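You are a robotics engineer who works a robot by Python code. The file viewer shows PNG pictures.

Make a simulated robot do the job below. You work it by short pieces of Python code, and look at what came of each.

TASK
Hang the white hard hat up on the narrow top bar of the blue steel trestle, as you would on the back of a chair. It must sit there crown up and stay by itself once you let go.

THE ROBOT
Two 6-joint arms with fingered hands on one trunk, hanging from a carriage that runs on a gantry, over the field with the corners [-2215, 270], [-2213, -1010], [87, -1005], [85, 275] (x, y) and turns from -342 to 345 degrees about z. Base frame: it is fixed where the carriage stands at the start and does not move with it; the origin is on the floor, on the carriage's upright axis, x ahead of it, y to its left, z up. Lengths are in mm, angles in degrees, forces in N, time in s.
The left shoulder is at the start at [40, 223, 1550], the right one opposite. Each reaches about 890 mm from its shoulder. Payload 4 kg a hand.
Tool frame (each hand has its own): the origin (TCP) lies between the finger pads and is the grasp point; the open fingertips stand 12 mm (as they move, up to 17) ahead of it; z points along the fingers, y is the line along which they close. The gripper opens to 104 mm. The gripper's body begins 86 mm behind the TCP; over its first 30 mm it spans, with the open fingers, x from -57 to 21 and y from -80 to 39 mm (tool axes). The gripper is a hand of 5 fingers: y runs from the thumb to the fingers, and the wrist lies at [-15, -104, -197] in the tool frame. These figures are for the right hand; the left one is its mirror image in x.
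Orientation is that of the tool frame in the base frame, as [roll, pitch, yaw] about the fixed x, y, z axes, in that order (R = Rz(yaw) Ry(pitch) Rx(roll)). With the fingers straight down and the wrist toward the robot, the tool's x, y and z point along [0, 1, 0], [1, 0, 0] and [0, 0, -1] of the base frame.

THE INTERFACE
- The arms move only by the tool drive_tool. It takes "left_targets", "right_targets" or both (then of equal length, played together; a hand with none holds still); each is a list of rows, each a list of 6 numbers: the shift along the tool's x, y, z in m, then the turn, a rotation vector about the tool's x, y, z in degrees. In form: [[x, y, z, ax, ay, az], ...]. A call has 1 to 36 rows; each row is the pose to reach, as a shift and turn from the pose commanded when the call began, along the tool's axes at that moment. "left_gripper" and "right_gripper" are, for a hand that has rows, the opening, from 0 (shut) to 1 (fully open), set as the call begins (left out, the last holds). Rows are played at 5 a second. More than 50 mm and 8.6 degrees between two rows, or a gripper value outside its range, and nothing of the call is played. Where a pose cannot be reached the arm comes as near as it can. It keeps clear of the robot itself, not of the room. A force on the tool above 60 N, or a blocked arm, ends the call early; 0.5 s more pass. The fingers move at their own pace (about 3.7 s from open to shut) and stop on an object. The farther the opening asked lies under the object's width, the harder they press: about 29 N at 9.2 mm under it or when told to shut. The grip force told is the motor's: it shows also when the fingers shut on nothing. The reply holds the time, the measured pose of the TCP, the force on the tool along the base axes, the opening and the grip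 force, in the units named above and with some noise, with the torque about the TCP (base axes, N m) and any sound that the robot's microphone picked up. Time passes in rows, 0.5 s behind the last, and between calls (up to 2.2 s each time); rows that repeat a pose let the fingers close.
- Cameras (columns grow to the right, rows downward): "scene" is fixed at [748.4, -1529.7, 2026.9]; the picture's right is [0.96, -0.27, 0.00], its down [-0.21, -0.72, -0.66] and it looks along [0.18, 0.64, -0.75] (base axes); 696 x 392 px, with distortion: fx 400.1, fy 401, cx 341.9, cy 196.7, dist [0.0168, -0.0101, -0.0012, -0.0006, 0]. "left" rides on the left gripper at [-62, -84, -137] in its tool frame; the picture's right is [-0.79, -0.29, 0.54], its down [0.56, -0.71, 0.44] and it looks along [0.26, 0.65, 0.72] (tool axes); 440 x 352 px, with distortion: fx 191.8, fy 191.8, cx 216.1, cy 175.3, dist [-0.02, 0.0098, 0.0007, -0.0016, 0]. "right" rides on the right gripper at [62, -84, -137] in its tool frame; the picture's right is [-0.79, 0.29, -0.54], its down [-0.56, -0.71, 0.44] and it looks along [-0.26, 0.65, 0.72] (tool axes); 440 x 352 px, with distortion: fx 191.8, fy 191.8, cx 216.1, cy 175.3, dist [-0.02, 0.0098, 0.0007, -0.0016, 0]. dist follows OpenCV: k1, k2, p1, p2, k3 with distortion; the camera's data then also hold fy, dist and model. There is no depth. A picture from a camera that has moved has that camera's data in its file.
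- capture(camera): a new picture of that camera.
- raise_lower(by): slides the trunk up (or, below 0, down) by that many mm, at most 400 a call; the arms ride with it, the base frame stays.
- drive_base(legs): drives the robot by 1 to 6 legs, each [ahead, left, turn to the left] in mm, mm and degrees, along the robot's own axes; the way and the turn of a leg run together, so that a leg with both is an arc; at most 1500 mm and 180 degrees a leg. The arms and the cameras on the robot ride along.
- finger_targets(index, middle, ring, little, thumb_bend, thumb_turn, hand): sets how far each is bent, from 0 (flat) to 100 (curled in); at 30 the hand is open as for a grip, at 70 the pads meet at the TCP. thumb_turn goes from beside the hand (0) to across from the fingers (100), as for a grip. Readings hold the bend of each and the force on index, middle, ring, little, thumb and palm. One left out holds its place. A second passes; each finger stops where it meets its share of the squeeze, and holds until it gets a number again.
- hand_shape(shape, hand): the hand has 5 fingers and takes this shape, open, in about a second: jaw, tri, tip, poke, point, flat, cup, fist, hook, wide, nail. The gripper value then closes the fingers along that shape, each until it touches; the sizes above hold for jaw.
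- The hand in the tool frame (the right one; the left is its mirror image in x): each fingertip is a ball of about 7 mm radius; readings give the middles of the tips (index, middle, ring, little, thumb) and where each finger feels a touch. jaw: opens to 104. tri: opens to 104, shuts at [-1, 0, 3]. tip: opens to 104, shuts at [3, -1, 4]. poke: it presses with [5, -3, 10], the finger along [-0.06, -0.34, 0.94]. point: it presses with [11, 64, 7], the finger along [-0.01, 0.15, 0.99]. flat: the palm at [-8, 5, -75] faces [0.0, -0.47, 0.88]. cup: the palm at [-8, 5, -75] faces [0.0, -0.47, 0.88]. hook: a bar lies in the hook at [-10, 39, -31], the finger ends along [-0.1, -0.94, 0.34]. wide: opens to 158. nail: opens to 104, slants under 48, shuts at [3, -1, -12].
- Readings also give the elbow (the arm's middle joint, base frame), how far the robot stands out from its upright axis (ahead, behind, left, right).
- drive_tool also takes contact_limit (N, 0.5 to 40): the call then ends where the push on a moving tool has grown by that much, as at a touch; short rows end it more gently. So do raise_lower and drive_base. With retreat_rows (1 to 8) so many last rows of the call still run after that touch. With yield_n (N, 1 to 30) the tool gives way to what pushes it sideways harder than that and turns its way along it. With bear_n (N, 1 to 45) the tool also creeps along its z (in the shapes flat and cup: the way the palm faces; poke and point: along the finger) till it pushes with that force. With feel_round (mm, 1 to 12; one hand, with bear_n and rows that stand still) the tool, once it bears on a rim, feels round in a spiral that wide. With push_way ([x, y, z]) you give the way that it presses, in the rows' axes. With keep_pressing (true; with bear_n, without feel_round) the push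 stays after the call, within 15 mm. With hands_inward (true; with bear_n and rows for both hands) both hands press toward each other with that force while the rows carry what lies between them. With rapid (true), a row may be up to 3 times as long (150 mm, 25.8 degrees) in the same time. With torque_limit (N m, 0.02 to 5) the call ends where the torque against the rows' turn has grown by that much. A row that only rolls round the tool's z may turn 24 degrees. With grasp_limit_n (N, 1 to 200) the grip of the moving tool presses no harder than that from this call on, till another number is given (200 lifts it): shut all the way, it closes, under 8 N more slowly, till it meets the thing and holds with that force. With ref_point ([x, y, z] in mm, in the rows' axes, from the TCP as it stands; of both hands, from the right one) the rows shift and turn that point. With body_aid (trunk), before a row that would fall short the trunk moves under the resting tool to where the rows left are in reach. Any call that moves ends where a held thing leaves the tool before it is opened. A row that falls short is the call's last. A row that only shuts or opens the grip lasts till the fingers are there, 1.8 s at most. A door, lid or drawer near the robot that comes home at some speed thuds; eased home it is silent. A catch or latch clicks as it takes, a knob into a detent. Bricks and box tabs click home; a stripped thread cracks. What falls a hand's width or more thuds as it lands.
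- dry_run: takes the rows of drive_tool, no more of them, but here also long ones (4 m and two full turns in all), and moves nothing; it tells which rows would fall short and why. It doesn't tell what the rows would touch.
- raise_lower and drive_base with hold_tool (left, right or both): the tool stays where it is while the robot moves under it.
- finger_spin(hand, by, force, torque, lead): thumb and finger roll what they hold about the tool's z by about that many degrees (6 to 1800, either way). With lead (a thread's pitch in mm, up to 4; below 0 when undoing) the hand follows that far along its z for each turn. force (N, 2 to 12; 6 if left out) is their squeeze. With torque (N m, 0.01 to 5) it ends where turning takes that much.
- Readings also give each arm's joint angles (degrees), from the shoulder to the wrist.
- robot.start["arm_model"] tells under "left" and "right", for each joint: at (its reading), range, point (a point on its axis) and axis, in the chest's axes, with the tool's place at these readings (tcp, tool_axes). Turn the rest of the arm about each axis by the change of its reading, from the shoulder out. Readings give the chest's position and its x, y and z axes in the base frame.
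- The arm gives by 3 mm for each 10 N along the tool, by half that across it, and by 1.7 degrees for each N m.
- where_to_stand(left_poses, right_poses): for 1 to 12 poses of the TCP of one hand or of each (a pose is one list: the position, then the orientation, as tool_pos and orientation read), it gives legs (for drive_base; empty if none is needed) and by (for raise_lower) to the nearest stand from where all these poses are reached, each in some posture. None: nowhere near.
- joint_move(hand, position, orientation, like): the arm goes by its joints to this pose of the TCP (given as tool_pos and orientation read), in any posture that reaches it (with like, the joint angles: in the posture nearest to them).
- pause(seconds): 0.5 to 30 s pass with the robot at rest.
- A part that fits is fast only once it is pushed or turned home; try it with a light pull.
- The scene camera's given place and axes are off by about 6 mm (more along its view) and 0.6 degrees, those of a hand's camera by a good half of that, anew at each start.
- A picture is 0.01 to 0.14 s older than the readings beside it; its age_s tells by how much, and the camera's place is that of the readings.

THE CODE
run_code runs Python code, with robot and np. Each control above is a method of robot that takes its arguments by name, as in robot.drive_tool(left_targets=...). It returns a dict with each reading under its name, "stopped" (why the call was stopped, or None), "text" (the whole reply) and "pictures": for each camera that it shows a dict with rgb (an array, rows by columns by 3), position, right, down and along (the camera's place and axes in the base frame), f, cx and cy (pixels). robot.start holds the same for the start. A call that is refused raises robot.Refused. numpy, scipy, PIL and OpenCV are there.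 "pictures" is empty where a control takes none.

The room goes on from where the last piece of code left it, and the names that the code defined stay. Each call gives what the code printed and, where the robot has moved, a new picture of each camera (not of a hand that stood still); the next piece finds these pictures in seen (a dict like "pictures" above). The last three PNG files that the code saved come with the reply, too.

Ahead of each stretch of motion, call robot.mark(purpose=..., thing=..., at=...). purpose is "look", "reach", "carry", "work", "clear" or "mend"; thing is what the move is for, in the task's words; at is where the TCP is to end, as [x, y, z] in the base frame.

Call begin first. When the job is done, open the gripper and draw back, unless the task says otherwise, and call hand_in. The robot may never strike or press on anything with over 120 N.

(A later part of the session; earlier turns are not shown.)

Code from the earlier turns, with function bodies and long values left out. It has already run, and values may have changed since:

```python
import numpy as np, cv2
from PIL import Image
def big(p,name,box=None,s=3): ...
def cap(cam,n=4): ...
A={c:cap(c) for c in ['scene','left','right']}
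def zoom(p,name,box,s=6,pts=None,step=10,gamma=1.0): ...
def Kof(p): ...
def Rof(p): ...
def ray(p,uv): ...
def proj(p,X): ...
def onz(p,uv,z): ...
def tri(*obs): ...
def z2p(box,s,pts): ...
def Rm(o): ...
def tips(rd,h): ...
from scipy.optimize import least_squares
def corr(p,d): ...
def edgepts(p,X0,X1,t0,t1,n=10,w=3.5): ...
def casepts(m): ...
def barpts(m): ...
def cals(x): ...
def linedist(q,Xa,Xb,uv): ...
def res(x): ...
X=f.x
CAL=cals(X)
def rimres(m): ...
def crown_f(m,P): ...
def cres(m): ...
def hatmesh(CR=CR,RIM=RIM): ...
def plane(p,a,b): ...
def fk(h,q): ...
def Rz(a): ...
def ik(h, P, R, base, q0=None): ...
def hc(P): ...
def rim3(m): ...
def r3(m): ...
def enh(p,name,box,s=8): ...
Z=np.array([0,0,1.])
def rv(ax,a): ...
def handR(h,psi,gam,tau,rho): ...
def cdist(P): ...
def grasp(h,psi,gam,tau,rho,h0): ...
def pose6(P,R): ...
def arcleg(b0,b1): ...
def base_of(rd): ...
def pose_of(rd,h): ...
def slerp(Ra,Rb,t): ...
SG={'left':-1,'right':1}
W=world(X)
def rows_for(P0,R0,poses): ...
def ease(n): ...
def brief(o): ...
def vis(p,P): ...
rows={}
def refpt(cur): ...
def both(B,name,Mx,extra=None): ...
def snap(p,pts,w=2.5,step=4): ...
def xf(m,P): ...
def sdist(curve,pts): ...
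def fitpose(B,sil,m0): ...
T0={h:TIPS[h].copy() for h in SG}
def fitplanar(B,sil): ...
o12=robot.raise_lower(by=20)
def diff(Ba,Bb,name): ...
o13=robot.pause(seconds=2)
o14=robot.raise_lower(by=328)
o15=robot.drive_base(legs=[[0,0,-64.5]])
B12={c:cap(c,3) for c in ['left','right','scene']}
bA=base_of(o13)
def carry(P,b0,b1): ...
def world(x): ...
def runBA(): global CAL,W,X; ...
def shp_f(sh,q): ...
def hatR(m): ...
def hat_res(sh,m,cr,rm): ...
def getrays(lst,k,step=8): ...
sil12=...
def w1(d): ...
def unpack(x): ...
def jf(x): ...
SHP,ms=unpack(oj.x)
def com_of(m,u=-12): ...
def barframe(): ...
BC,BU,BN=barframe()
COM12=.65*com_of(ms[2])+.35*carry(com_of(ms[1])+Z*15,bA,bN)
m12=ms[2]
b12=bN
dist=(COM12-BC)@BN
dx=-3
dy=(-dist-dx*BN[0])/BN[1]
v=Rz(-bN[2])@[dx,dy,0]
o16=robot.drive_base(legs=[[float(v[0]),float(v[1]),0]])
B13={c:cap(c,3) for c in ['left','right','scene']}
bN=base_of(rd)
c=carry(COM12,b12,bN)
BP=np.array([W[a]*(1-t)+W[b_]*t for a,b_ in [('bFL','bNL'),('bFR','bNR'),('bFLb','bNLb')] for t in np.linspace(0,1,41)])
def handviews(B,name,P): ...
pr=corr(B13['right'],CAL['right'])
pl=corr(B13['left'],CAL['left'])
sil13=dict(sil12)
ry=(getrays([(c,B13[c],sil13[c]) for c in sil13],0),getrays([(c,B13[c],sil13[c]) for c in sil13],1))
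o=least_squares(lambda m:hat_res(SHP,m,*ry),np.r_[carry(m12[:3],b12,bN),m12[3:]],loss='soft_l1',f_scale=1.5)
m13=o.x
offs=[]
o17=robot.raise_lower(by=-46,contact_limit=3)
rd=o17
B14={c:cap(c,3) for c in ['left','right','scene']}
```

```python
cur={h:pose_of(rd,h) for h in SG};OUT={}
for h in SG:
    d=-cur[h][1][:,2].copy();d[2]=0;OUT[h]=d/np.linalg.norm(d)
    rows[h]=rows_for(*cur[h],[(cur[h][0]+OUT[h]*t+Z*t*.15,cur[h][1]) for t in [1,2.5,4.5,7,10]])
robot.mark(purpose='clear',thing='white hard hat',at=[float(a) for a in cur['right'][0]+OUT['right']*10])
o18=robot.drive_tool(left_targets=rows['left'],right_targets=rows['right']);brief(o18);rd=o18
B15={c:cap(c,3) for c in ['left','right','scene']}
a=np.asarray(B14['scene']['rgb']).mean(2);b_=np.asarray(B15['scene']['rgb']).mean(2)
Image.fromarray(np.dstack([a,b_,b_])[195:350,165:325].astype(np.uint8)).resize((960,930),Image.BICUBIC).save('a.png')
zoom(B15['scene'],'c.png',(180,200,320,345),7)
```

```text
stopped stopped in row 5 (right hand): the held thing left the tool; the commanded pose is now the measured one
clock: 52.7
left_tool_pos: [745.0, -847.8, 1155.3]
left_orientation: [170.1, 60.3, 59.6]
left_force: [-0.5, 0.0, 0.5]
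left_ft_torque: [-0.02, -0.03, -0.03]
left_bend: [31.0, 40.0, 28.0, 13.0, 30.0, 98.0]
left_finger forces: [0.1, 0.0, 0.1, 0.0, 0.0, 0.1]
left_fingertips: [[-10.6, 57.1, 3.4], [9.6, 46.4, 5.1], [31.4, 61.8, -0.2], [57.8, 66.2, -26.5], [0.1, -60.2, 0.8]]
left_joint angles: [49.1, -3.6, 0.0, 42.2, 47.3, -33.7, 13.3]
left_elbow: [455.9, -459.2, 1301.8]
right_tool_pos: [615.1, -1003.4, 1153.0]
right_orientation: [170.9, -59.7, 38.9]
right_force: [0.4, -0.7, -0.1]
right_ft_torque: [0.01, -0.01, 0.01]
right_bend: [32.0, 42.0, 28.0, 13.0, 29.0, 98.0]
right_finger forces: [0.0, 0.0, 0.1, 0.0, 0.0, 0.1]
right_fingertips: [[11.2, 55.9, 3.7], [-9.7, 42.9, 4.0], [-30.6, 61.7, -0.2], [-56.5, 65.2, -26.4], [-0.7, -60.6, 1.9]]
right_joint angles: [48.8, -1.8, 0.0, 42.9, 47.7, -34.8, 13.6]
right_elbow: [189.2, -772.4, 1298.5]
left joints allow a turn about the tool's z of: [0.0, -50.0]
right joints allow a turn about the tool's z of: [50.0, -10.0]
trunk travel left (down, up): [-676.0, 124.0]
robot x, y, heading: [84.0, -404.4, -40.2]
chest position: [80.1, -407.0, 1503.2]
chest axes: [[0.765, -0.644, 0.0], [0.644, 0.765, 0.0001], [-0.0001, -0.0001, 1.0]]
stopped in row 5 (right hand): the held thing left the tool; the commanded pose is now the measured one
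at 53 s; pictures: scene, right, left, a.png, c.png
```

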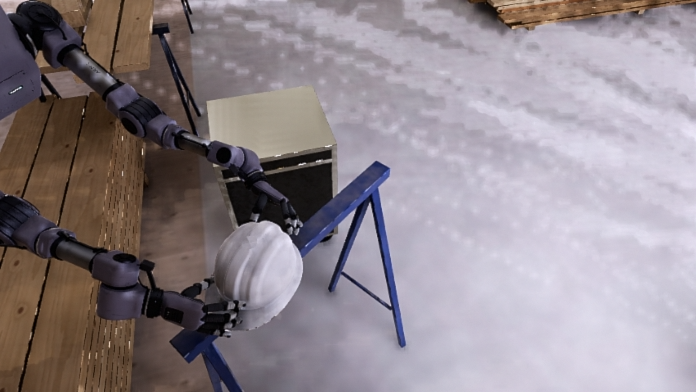

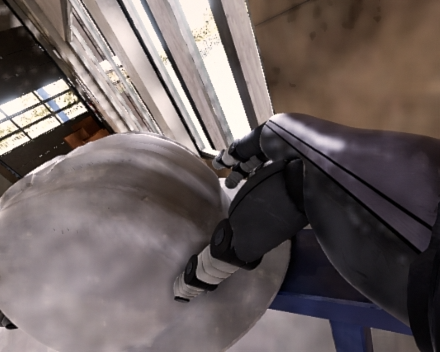

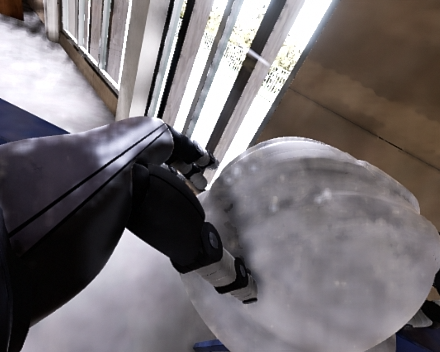

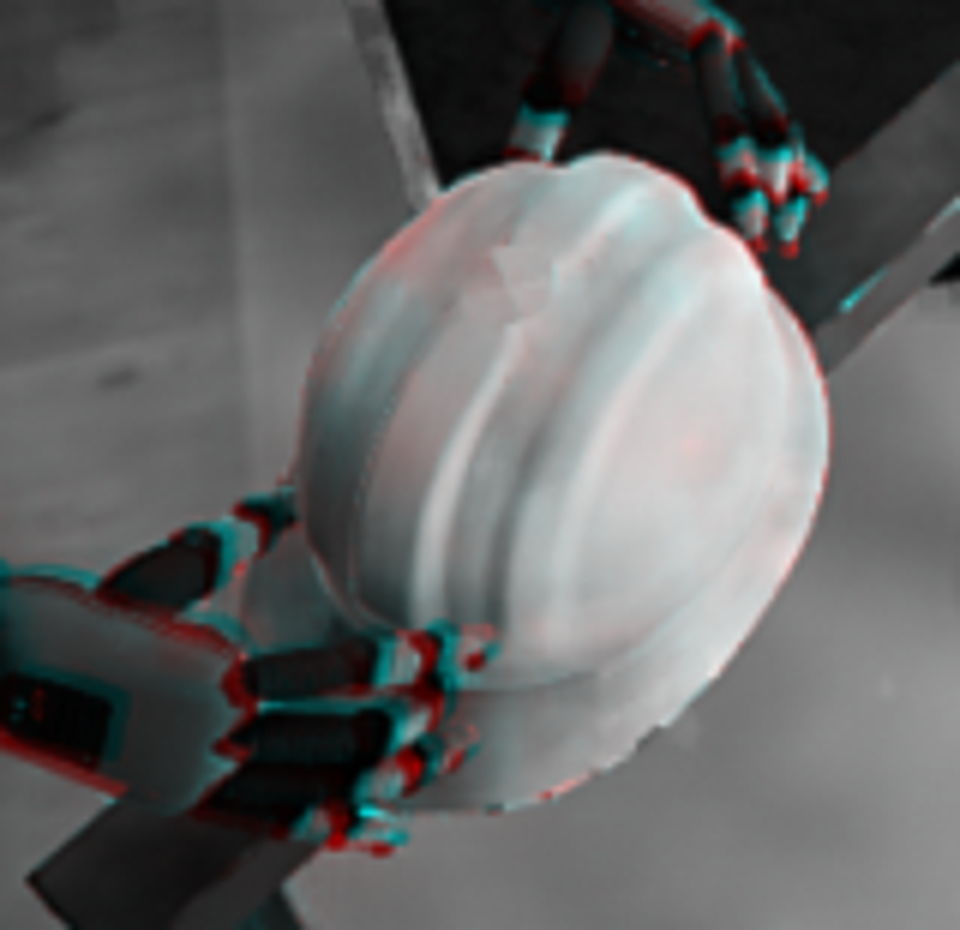

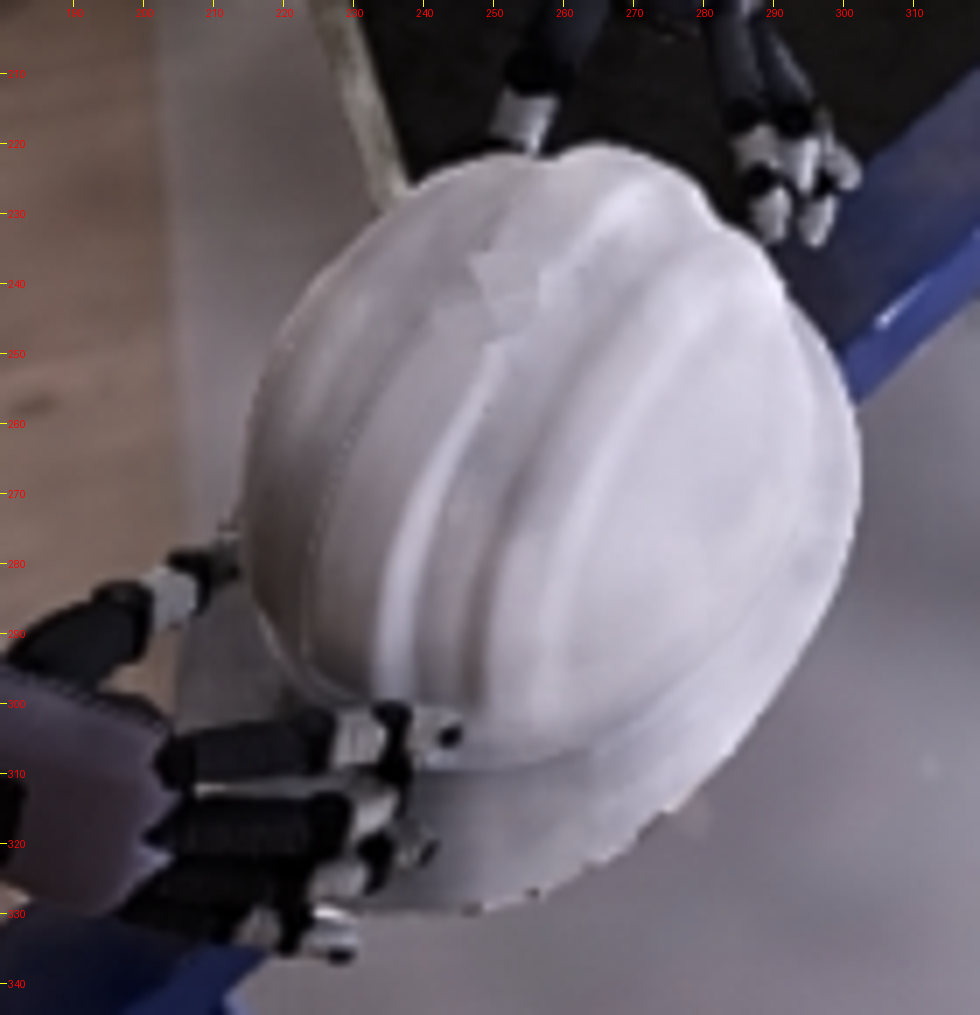

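```python
sil15={'scene':([z2p((180,200),7,[(243,500),(250,420),(280,340),(335,262),(400,198),(450,165),(510,152),(600,144),(660,165),(715,215),(760,252),(785,295)])],[z2p((180,200),7,[(820,340),(853,405),(862,480),(850,570),(810,655),(745,745),(680,808),(600,865),(520,900),(440,913),(380,912)])])}
ry=(getrays([('scene',B15['scene'],sil15['scene'])],0),getrays([('scene',B15['scene'],sil15['scene'])],1))
o=least_squares(lambda m:np.r_[hat_res(SHP,m,*ry),(m[2]-1103)*2],m13-[0,0,42,0,0,0],loss='soft_l1',f_scale=1.5);m15=o.x
off=(com_of(m15)-BC)@BN;print(m15,o.fun.std(),'COM off',off)
cur={h:pose_of(rd,h) for h in SG};b=base_of(rd);fw=Rz(b[2])@[1,0,0];lf=Rz(b[2])@[0,1,0];END={};ok=abs(off)<10
for h in SG:
    P0,R0=cur[h];out=-SG[h]*lf;Pc=P0+out*95-fw*30+Z*55;Pe=P0+out*110-fw*260+Z*90;END[h]=Pe
    poses=[(P0*(1-t)**2+2*t*(1-t)*Pc+Pe*t*t,R0) for t in ease(12)];rows[h]=rows_for(P0,R0,poses);q=rd[h+'_joint angles']
    for p in poses[::2]+poses[-1:]:
        q,e,pts=ik(h,*p,b,q);T=(p[0]+T0[h]@p[1].T-m15[:3])@hatR(m15);g=((shp_f(SHP,T)-1)*105).min();print(h,q.round(),round(e,1),g.round(),T[:,2].min().round(),pts[3].round());ok&=(q[1]>-8 and e<1 and g>9)
dr=robot.dry_run(left_targets=rows['left'],right_targets=rows['right']);print(dr['text'],ok)
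if ok and 'every row is in reach' in dr['text']:
    robot.mark(purpose='clear',thing='white hard hat',at=[float(a) for a in END['right']])
    o19=robot.drive_tool(left_targets=rows['left'],right_targets=rows['right'],left_gripper=1,right_gripper=1);brief(o19);rd=o19
```

```text
[ 680.68 -949.66 1103.3     1.42    0.75 -126.8 ] 0.8215324374580214 COM off 1.167163368139683
left [ 47.  -3.   0.  46.  46. -36.  15.] 0.0 13.0 22.0 [ 452. -451. 1292.]
left [ 42.  -1.   0.  58.  43. -42.  21.] 0.0 39.0 37.0 [ 445. -428. 1268.]
left [ 35.   2.   0.  74.  41. -48.  28.] 0.0 65.0 55.0 [ 432. -395. 1238.]
left [ 26.   6.   0.  91.  40. -55.  35.] 0.0 101.0 72.0 [ 411. -349. 1208.]
left [ 16.  10.   0. 108.  41. -58.  42.] 0.0 147.0 86.0 [ 387. -293. 1186.]
left [  6.  16.   0. 121.  41. -59.  49.] 0.0 195.0 95.0 [ 364. -234. 1177.]
left [  2.  18.   0. 126.  41. -58.  51.] 0.0 214.0 99.0 [ 356. -209. 1177.]
right [ 47.  -1.   0.  46.  47. -37.  15.] 0.0 14.0 23.0 [ 181. -774. 1292.]
right [ 42.   1.   0.  58.  44. -42.  21.] 0.0 39.0 39.0 [ 157. -772. 1269.]
right [ 35.   4.   0.  73.  42. -49.  28.] 0.0 66.0 57.0 [ 120. -766. 1240.]
right [ 26.   8.   0.  90.  42. -54.  35.] 0.0 102.0 75.0 [  69. -756. 1210.]
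right [ 16.  14.   0. 107.  43. -57.  43.] 0.0 150.0 89.0 [   5. -743. 1190.]
right [  6.  20.   0. 120.  43. -56.  51.] 0.0 199.0 99.0 [ -62. -734. 1185.]
right [  2.  23.   0. 125.  43. -55.  54.] 0.0 218.0 102.0 [ -90. -732. 1188.]
every row is in reach
left fingertips at the last pose, as now bent (base frame): [[667.0, -625.0, 1259.0], [662.0, -613.0, 1239.0], [683.0, -605.0, 1225.0], [701.0, -574.0, 1216.0], [562.0, -575.0, 1241.0]]
right fingertips at the last pose, as now bent (base frame): [[381.0, -963.0, 1256.0], [366.0, -958.0, 1237.0], [364.0, -983.0, 1223.0], [336.0, -1006.0, 1214.0], [315.0, -869.0, 1238.0]] True
stopped None
clock: 55.6
left_tool_pos: [613.5, -597.1, 1246.3]
left_orientation: [170.2, 60.2, 59.7]
left_force: [0.9, 0.6, -0.5]
left_ft_torque: [0.0, 0.0, 0.02]
left_bend: [31.0, 30.0, 30.0, 31.0, 33.0, 98.0]
left_finger forces: [0.1, 0.0, 0.0, 0.0, 0.1, 0.0]
left_fingertips: [[-11.2, 58.2, 3.3], [10.4, 58.4, 3.5], [30.9, 58.7, -0.1], [53.8, 52.8, -17.5], [-0.4, -58.6, 2.8]]
left_joint angles: [2.1, 17.3, 0.0, 126.1, 40.2, -58.4, 51.5]
left_elbow: [350.4, -212.2, 1176.7]
right_tool_pos: [343.6, -920.2, 1243.6]
right_orientation: [170.8, -59.7, 38.8]
right_force: [0.7, -0.6, 0.3]
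right_ft_torque: [-0.02, 0.01, -0.02]
right_bend: [31.0, 30.0, 30.0, 31.0, 33.0, 98.0]
right_finger forces: [0.0, 0.0, 0.0, 0.1, 0.1, 0.0]
right_fingertips: [[11.5, 56.5, 3.3], [-9.6, 58.8, 3.9], [-31.1, 59.7, 1.0], [-53.8, 53.7, -17.1], [-0.2, -60.9, 2.1]]
right_joint angles: [1.3, 23.8, 0.0, 125.1, 43.1, -54.8, 54.3]
right_elbow: [-94.1, -732.2, 1191.1]
left joints allow a turn about the tool's z of: [160.0, -60.0]
right joints allow a turn about the tool's z of: [70.0, -160.0]
trunk travel left (down, up): [-676.0, 124.0]
robot x, y, heading: [84.0, -404.4, -40.2]
chest position: [80.2, -407.0, 1503.2]
chest axes: [[0.765, -0.644, 0.0001], [0.644, 0.765, 0.0001], [-0.0002, 0.0, 1.0]]
at 56 s; pictures: scene, right, left
```

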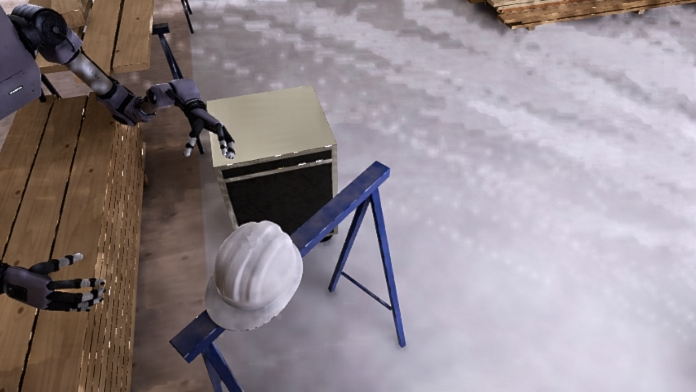

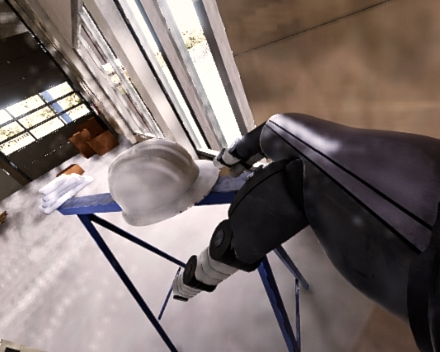

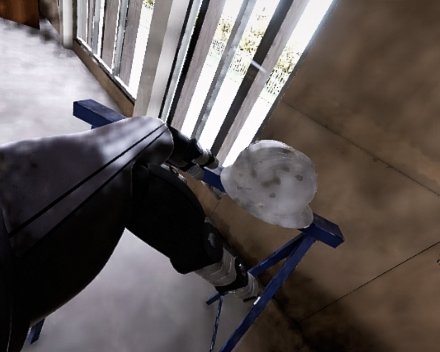

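```python
o20=robot.pause(seconds=3)
F=cap('scene',3)
def dd(p,q): a=np.asarray(p['rgb']).mean(2);b_=np.asarray(q['rgb']).mean(2);return np.dstack([a,b_,b_])[60:392,150:430].astype(np.uint8)
Image.fromarray(np.hstack([dd(B15['scene'],F),dd(A['scene'],F)])).resize((1680,996),Image.BICUBIC).save('a.png')
seg=sil15['scene'][0][0];print('outline shift px',np.abs(snap(F,seg)-snap(B15['scene'],seg)).mean())
```

```text
outline shift px 0.02455201424057916
at 61 s; pictures: scene, a.png
```

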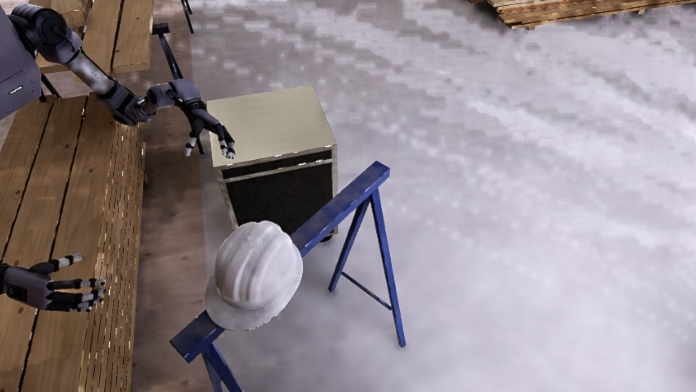

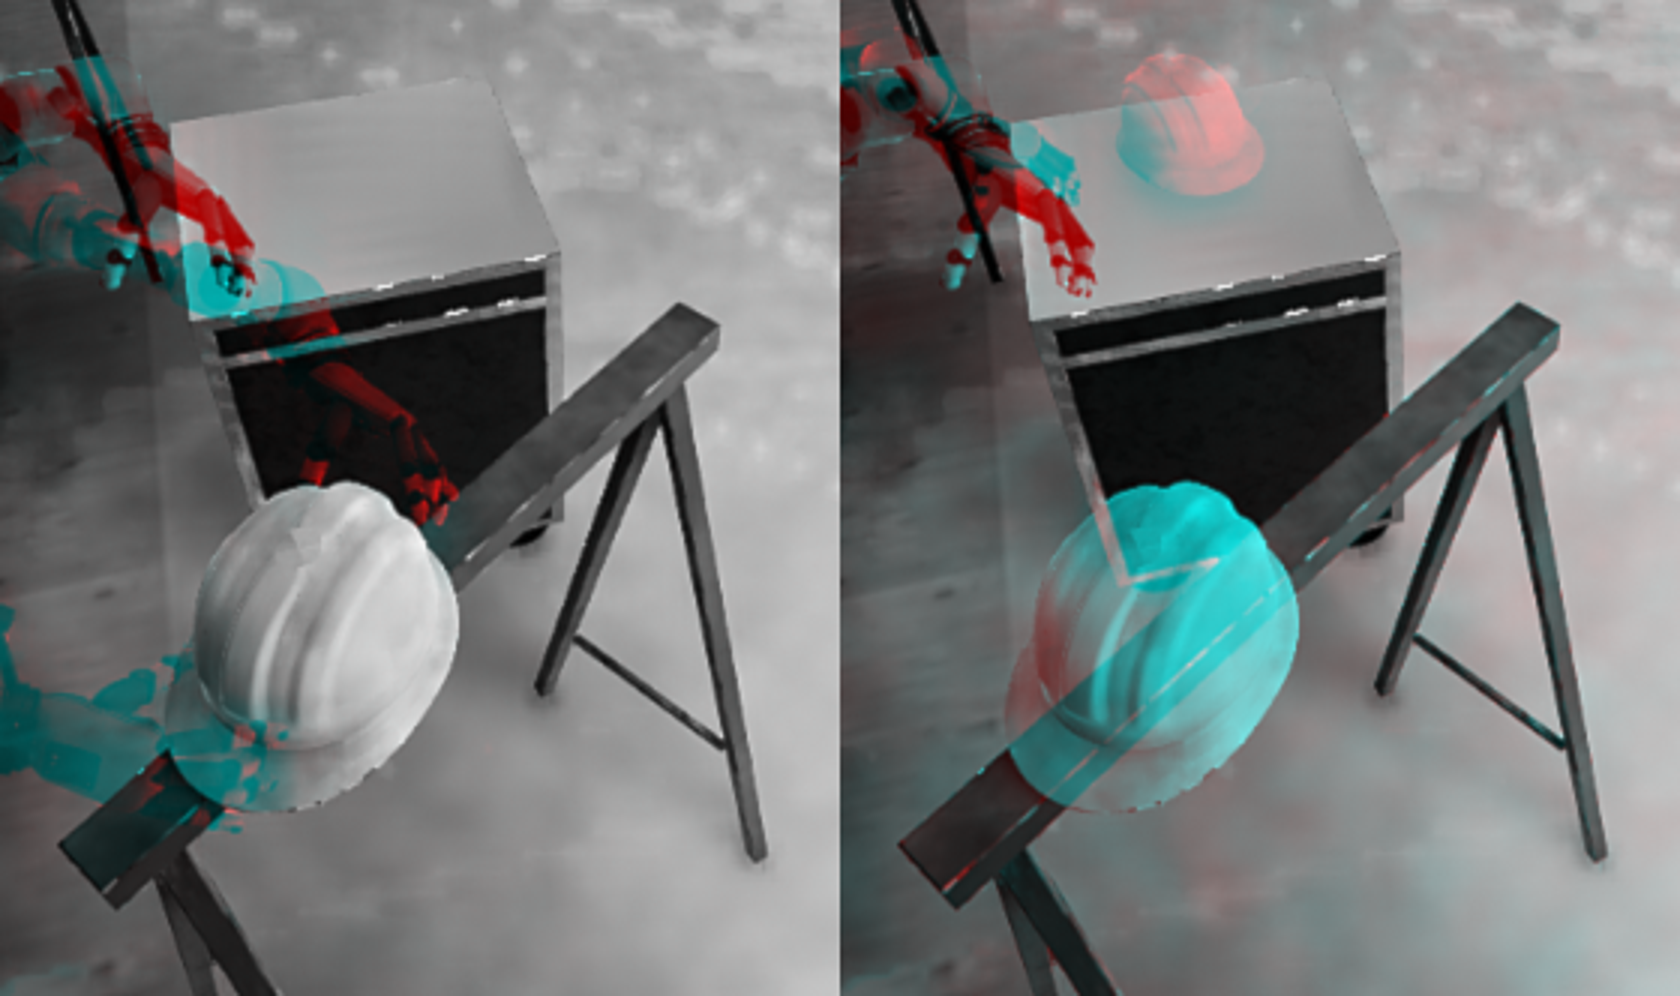

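Request:
hand_in()

```text
Handed in.
```

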